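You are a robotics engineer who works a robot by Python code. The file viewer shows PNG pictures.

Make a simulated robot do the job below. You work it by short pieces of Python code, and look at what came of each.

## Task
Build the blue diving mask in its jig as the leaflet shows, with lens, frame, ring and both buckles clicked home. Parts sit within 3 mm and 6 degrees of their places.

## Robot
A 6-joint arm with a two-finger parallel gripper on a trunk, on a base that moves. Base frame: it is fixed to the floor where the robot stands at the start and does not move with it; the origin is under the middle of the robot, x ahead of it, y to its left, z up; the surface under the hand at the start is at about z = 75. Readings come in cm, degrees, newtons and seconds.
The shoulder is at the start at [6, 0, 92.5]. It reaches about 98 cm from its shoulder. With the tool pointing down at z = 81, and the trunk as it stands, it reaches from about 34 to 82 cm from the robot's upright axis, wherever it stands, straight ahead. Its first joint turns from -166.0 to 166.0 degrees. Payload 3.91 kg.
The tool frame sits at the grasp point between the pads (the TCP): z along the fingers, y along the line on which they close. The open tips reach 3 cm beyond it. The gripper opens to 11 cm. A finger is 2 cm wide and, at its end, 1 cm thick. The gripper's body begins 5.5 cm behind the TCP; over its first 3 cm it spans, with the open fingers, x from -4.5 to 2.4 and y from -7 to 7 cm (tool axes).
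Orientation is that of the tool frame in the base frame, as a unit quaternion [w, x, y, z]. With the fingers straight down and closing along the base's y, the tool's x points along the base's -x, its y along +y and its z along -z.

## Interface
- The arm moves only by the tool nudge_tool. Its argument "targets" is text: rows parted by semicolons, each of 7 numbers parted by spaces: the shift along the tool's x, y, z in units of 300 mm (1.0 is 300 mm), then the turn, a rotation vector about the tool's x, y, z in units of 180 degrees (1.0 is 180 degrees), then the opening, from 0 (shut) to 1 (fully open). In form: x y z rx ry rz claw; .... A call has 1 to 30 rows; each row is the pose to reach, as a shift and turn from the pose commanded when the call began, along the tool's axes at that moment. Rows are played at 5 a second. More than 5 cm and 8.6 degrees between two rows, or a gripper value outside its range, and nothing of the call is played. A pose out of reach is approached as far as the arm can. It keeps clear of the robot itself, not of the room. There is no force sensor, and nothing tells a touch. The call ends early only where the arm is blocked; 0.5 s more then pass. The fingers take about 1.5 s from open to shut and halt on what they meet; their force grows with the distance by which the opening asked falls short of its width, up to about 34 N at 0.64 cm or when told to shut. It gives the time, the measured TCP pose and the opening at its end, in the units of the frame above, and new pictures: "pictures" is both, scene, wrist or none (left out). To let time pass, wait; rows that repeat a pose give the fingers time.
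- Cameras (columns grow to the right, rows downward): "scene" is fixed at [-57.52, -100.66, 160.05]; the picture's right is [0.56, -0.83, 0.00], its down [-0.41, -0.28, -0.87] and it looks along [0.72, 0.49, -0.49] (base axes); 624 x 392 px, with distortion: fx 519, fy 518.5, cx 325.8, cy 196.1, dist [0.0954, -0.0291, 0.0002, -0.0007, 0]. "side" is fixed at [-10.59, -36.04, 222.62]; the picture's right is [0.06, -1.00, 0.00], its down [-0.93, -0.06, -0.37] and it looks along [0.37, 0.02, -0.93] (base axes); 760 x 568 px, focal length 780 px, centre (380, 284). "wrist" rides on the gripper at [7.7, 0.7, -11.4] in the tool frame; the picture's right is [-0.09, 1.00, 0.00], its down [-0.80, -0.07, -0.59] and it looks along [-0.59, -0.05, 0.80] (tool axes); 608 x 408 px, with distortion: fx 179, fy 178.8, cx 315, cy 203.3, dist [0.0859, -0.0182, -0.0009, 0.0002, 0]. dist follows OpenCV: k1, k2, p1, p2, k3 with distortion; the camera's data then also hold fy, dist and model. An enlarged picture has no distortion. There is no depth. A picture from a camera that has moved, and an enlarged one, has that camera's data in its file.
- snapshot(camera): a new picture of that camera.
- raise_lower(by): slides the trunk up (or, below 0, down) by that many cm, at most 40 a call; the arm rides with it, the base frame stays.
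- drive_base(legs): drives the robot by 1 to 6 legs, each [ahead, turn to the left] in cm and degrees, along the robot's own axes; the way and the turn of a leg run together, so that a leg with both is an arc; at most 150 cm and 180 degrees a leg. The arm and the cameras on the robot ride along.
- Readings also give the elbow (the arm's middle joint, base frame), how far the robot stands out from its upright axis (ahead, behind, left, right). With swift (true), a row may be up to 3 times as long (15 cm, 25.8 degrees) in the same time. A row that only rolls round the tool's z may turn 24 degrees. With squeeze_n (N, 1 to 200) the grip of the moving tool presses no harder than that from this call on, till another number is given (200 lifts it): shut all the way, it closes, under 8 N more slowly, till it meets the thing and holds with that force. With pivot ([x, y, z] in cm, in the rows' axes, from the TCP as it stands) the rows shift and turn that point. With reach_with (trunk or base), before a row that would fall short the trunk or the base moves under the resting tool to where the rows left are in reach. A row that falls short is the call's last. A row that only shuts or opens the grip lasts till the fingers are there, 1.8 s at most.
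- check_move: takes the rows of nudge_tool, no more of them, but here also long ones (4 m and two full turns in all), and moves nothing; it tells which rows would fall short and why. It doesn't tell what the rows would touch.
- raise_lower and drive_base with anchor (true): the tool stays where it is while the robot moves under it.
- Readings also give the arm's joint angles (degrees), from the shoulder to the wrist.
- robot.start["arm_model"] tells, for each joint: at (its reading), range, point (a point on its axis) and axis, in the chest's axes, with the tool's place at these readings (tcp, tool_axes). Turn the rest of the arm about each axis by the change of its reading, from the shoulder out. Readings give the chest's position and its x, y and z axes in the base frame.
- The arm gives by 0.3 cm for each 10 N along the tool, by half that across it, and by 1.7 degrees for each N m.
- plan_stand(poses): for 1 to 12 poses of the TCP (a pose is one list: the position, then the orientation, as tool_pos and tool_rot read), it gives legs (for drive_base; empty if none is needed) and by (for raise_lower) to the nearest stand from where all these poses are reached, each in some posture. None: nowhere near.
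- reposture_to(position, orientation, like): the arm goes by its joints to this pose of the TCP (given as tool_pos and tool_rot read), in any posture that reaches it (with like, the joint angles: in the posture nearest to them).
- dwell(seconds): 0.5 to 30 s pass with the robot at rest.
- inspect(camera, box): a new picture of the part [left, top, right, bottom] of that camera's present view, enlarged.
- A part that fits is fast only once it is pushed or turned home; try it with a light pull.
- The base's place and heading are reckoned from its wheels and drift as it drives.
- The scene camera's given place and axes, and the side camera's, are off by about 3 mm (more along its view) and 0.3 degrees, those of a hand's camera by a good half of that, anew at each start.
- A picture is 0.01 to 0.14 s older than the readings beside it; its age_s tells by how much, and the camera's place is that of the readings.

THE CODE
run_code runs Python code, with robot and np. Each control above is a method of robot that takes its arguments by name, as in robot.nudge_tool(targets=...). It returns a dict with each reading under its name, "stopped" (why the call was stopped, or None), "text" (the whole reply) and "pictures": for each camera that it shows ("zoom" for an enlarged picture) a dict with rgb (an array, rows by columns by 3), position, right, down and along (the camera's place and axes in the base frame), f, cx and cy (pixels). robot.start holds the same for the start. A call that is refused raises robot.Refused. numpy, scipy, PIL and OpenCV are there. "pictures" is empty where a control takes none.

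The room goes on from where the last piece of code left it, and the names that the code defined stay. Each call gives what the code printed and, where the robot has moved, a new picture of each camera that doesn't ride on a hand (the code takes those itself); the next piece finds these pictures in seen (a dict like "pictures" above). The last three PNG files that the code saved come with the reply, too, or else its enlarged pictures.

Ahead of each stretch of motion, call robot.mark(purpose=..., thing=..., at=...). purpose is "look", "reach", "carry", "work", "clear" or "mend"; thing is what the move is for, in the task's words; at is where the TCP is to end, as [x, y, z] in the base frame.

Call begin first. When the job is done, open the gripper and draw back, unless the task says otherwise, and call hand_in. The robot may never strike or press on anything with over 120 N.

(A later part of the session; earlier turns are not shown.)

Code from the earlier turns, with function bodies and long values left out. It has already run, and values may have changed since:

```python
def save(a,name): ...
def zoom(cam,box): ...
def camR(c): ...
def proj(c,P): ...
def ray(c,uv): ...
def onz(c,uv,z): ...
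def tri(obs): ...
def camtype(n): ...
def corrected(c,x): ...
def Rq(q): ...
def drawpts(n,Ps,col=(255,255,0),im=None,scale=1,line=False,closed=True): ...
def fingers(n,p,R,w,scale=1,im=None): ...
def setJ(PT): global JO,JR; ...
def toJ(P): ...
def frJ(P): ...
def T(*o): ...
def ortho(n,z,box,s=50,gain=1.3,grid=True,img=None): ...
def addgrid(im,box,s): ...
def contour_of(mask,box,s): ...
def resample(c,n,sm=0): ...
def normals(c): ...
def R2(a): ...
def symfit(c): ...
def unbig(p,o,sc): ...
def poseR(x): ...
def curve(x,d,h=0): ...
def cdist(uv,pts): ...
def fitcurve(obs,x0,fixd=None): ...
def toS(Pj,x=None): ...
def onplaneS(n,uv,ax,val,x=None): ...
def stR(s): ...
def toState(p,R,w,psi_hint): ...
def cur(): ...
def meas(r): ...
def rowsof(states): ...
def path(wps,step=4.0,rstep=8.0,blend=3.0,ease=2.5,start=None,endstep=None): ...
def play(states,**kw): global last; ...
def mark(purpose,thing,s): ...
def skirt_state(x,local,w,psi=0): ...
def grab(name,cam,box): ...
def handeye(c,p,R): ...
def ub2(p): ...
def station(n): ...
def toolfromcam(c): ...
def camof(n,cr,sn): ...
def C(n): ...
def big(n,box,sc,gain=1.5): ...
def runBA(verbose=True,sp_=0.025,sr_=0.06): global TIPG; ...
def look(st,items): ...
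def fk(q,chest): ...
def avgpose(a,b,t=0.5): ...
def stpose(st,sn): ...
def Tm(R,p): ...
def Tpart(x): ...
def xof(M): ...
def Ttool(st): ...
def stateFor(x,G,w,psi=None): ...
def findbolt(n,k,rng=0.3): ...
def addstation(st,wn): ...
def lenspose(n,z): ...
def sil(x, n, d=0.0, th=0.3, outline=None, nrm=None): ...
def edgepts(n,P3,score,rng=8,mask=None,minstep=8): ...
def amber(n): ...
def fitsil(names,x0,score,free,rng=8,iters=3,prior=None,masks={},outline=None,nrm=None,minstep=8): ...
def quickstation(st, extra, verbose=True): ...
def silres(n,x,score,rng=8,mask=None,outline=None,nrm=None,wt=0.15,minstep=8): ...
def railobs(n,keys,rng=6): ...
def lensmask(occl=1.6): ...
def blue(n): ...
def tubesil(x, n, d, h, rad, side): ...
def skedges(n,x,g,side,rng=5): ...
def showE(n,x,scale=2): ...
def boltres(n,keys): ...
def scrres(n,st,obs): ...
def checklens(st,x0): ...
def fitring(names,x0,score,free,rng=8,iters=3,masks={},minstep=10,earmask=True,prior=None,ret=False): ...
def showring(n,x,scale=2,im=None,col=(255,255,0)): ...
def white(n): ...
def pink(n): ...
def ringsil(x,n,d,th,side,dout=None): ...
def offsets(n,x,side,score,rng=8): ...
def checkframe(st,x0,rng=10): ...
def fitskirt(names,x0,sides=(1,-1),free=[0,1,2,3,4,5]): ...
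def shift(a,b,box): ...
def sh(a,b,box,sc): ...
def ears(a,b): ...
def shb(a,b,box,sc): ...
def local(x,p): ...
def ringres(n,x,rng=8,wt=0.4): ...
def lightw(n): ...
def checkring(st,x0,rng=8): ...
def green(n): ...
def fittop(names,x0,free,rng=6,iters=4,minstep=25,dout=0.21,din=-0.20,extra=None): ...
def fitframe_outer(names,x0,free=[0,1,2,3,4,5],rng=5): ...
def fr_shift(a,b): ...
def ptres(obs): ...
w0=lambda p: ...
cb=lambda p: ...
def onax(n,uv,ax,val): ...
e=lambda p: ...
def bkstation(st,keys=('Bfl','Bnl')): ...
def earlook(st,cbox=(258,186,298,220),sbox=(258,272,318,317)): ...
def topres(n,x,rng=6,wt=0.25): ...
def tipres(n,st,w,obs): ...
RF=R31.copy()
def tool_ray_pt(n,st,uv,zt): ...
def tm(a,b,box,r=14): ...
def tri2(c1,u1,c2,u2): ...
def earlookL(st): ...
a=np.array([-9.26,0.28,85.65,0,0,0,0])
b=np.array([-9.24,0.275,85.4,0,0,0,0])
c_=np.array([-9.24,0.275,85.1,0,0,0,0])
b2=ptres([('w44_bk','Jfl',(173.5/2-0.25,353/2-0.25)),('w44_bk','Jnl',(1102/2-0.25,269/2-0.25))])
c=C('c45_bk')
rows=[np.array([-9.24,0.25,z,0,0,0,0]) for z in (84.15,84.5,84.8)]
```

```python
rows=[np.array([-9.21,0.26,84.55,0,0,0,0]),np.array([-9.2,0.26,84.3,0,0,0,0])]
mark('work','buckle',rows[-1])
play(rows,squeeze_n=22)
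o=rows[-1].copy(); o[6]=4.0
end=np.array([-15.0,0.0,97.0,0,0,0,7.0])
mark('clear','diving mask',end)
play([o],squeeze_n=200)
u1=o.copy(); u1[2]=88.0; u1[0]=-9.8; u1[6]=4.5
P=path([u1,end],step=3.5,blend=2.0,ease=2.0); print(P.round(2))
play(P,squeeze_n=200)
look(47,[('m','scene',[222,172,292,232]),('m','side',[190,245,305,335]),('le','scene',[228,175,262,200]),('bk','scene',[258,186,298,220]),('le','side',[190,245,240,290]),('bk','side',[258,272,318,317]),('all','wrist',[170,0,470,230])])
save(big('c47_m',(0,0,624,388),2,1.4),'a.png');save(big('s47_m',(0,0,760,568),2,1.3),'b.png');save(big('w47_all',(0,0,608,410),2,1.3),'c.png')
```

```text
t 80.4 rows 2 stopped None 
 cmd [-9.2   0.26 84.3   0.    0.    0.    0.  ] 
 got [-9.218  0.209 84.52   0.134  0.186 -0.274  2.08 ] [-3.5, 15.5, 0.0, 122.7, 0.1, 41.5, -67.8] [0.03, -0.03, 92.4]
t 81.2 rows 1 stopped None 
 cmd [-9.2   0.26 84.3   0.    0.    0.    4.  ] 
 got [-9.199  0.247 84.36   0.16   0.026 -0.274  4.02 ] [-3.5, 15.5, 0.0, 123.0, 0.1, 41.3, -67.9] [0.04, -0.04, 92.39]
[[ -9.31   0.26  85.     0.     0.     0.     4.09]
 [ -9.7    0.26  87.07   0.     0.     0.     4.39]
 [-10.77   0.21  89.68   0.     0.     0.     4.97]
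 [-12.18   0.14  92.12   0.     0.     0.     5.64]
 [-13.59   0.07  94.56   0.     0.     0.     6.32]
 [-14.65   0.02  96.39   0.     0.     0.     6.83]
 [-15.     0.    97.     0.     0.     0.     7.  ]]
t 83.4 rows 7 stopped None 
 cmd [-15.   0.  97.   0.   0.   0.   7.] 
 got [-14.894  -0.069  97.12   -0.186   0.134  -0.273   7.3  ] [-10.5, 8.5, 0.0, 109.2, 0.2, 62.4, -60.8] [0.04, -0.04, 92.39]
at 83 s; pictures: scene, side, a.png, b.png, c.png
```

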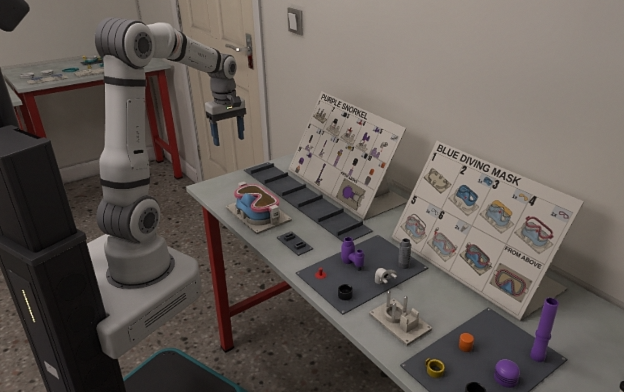

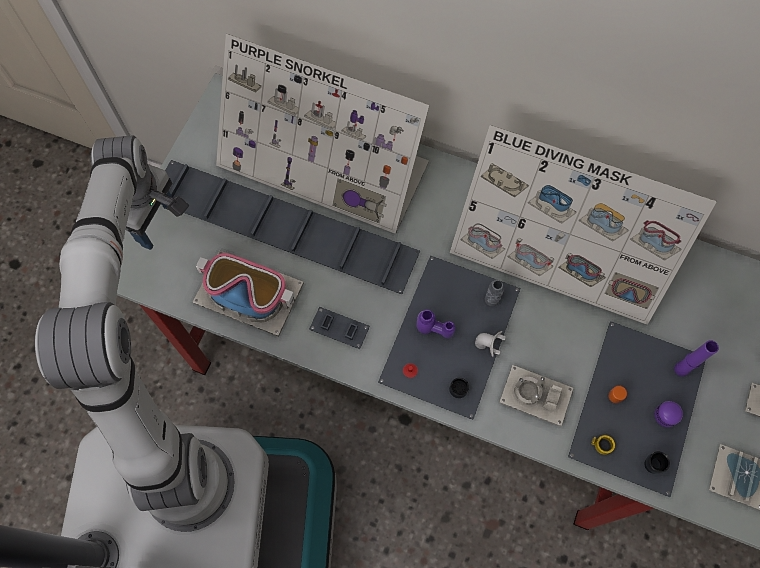

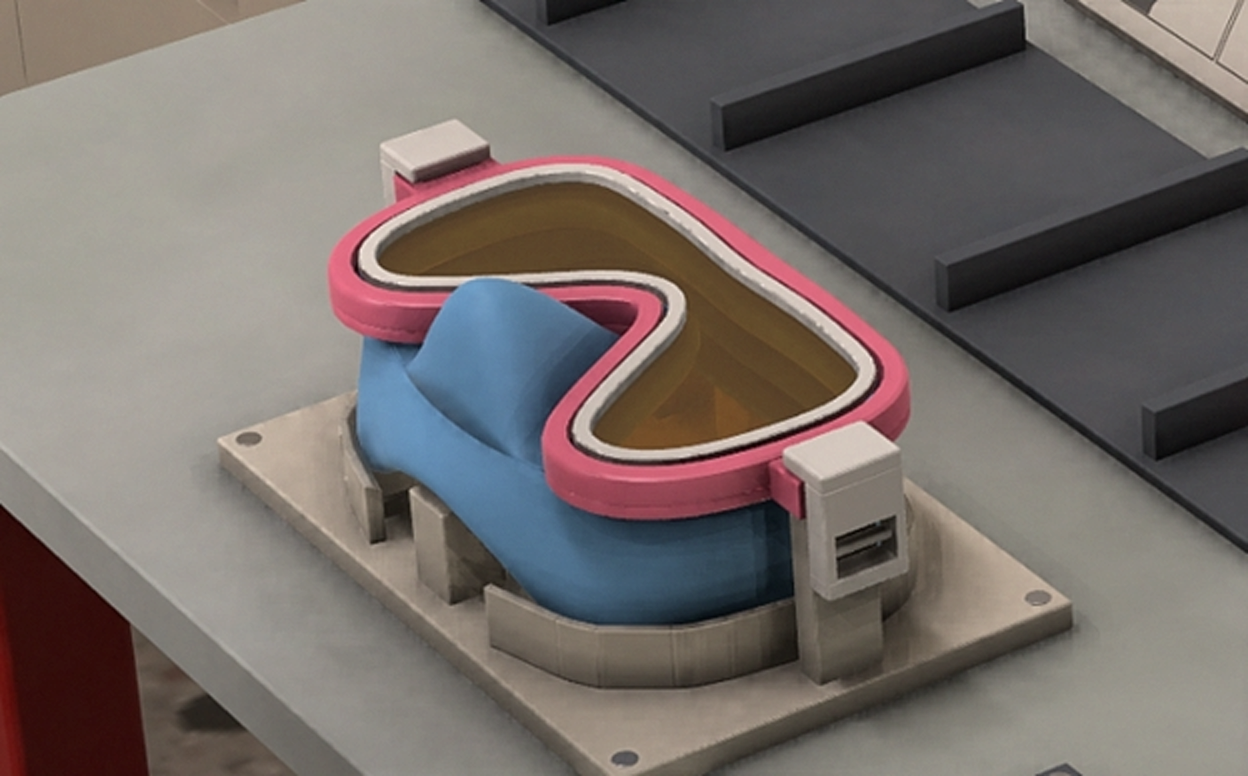

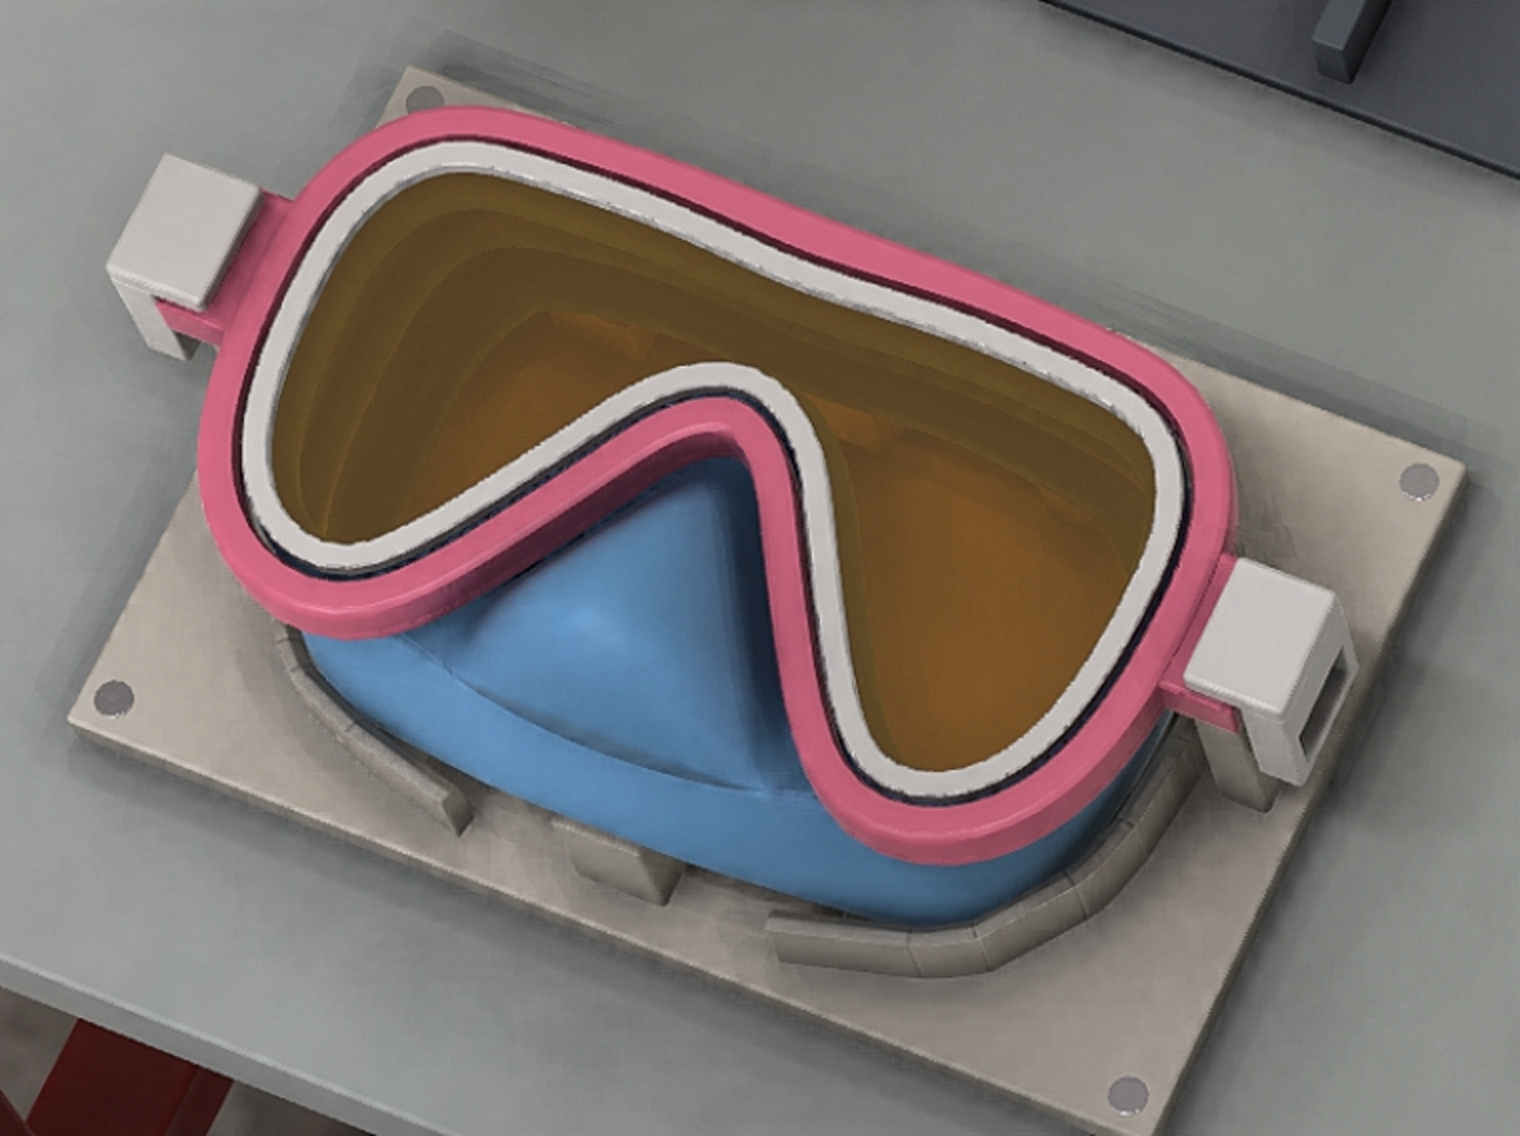

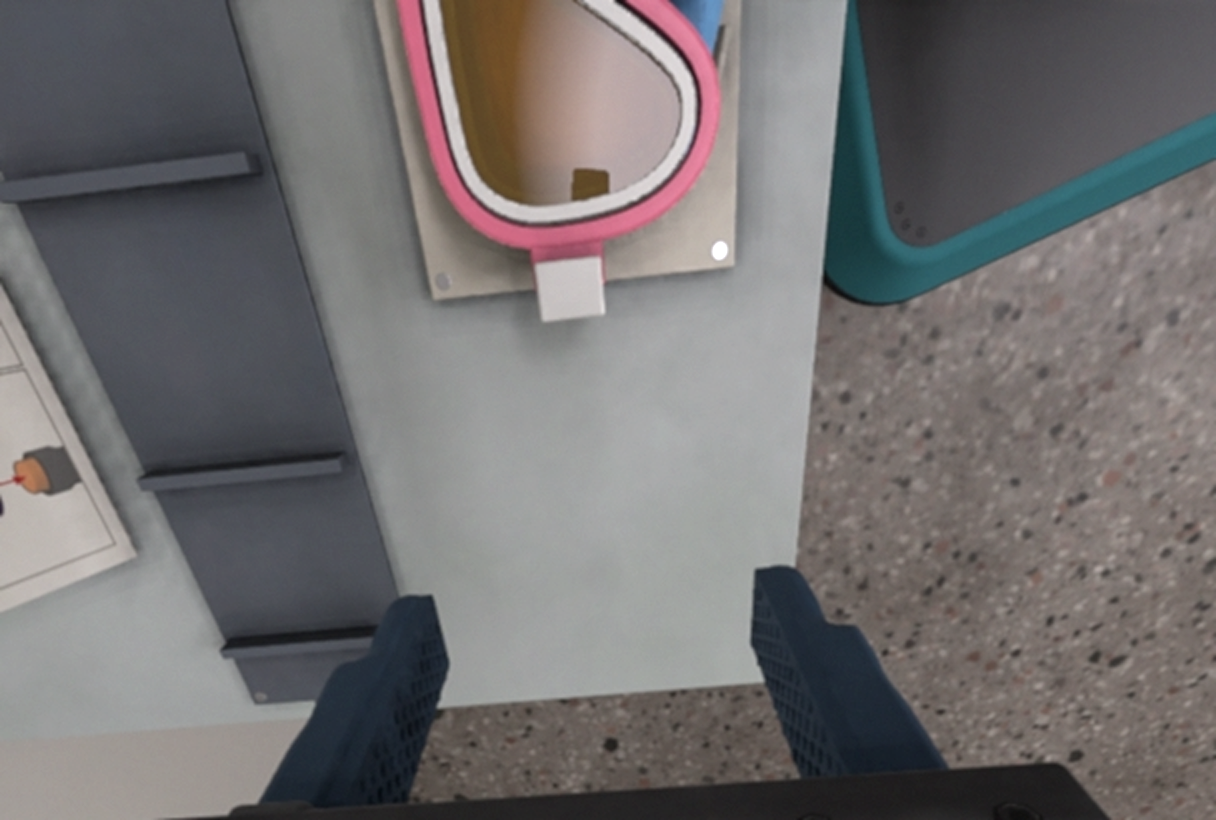

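```python
for nm,bx in dict(frame_end=(140,230,260,350),ring=(370,140,520,180),nose=(290,280,420,350)).items():
    print(' left ',nm,tm('c42_le','c47_le',bx,20))
for nm,bx in dict(buckle=(245,280,322,350),frame_end=(20,250,120,305),nose=(20,75,110,140),bolt=(420,355,455,380)).items():
    print(' right',nm,tm('c40_bk','c47_bk',bx,20))
print(' side left',tm('s42_le','s47_le',(330,100,600,260),20))
print('RF',RF)
look(47,[('leaf','side',[490,225,670,325]),('leaf2','scene',[395,190,560,315])])
save(big('s47_leaf',(0,0,760,568),2,1.2),'a.png');save(big('c47_le',(0,0,624,388),2,1.4),'b.png');save(big('c47_bk',(0,0,624,388),2,1.4),'c.png')
```

```text
left  frame_end [-1.66  1.54  0.99]
 left  ring [-1.85  0.91  0.99]
 left  nose [-0.07  1.26  0.98]
 right buckle [1.43 0.35 0.96]
 right frame_end [1.06 0.92 0.96]
 right nose [-0.31  0.74  0.98]
 right bolt [-12.58 -16.8    0.46]
 side left [-0.4   3.07  0.99]
RF [ 0.015 -0.106 81.631 -0.2   -0.113 -0.258  0.21   0.    -0.2    0.   ]
at 83 s; pictures: a.png, b.png, c.png
```

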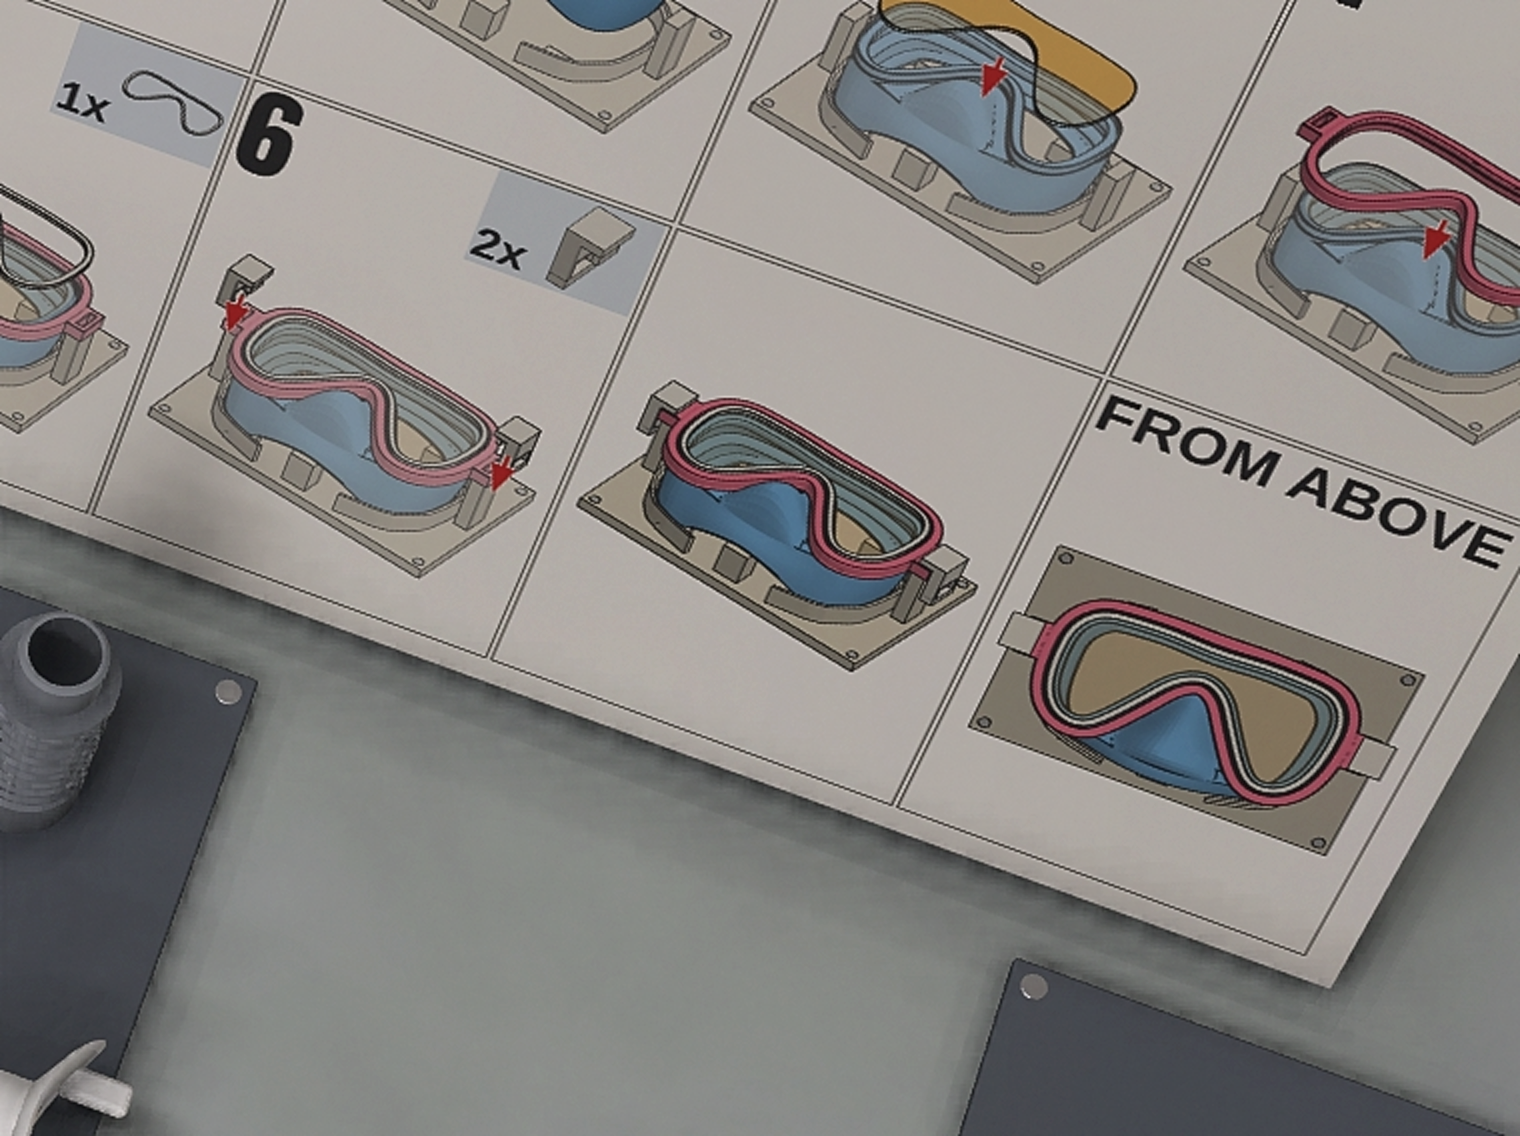

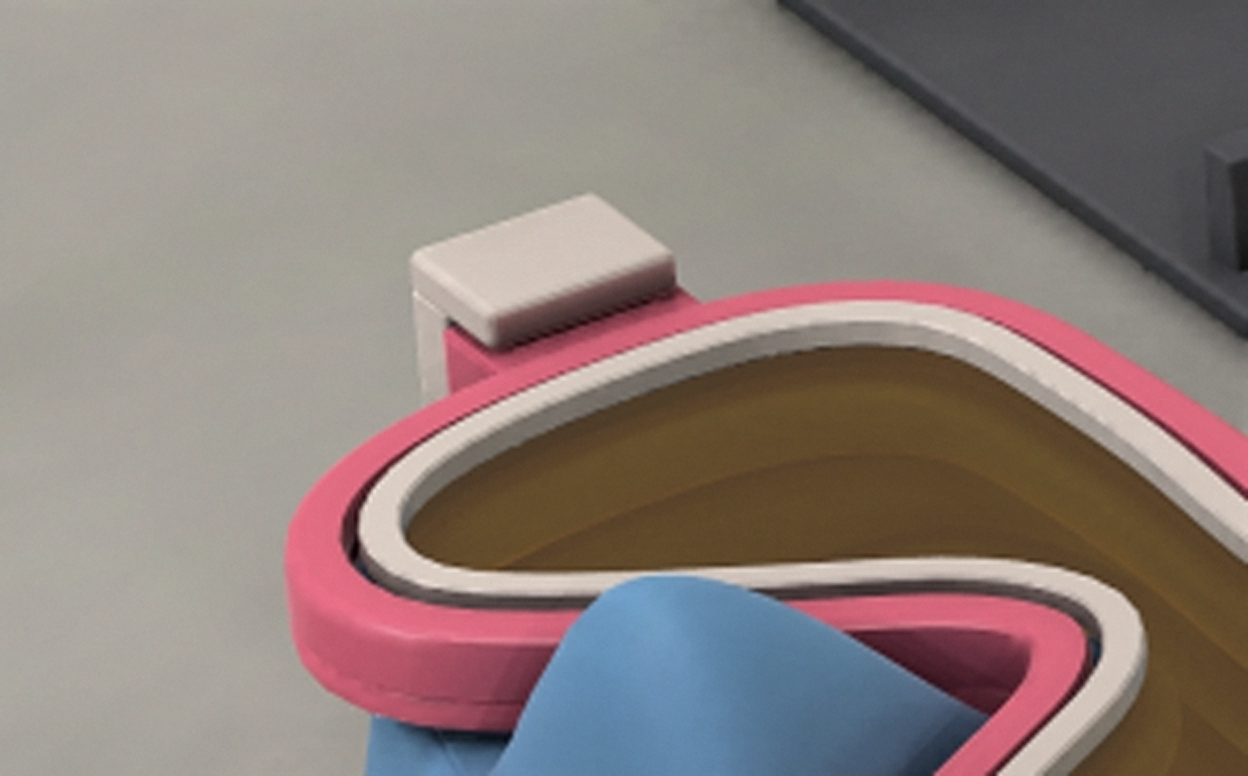

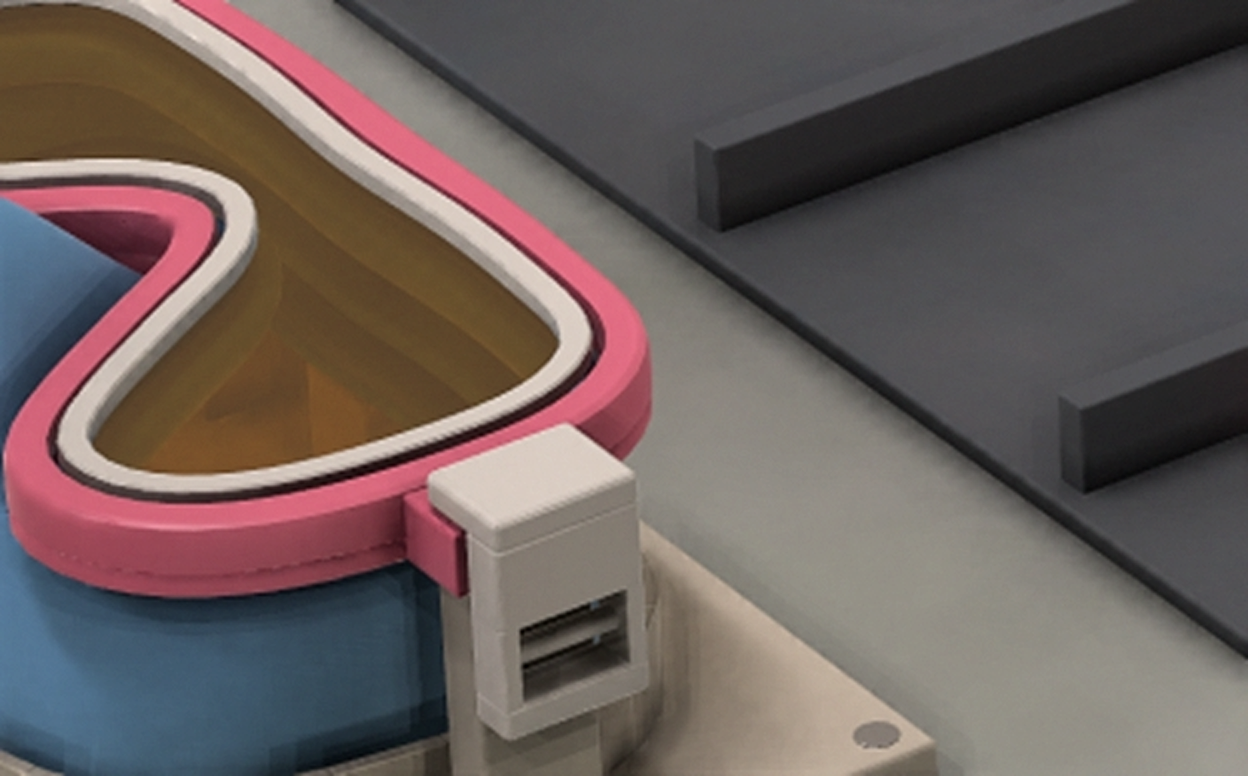

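```python
xf=fittop(['c47_m','s47_m'],RF,[0,1,2,3,4,5])
capL=np.array([[166,153],[258,182],[200,304],[107,267]])/2-0.25; capR=np.array([[1242,560],[1334,592],[1280,715],[1184,679]])/2-0.25
print(toJ(onz(C('s47_m'),capL,81.9)).mean(0),toJ(onz(C('s47_m'),capR,81.9)).mean(0))
```

```text
[ 0.002 -0.176 81.636 -0.124 -0.071 -0.088] {('c47_m', 1): 237, ('c47_m', -1): 163, ('s47_m', 1): 235, ('s47_m', -1): 176} 0.25
[-9.2    0.287 81.9  ] [ 9.2    0.325 81.9  ]
at 83 s; pictures: none, as the robot has not moved
```

Request:
hand_in()

```text
Handed in.
```

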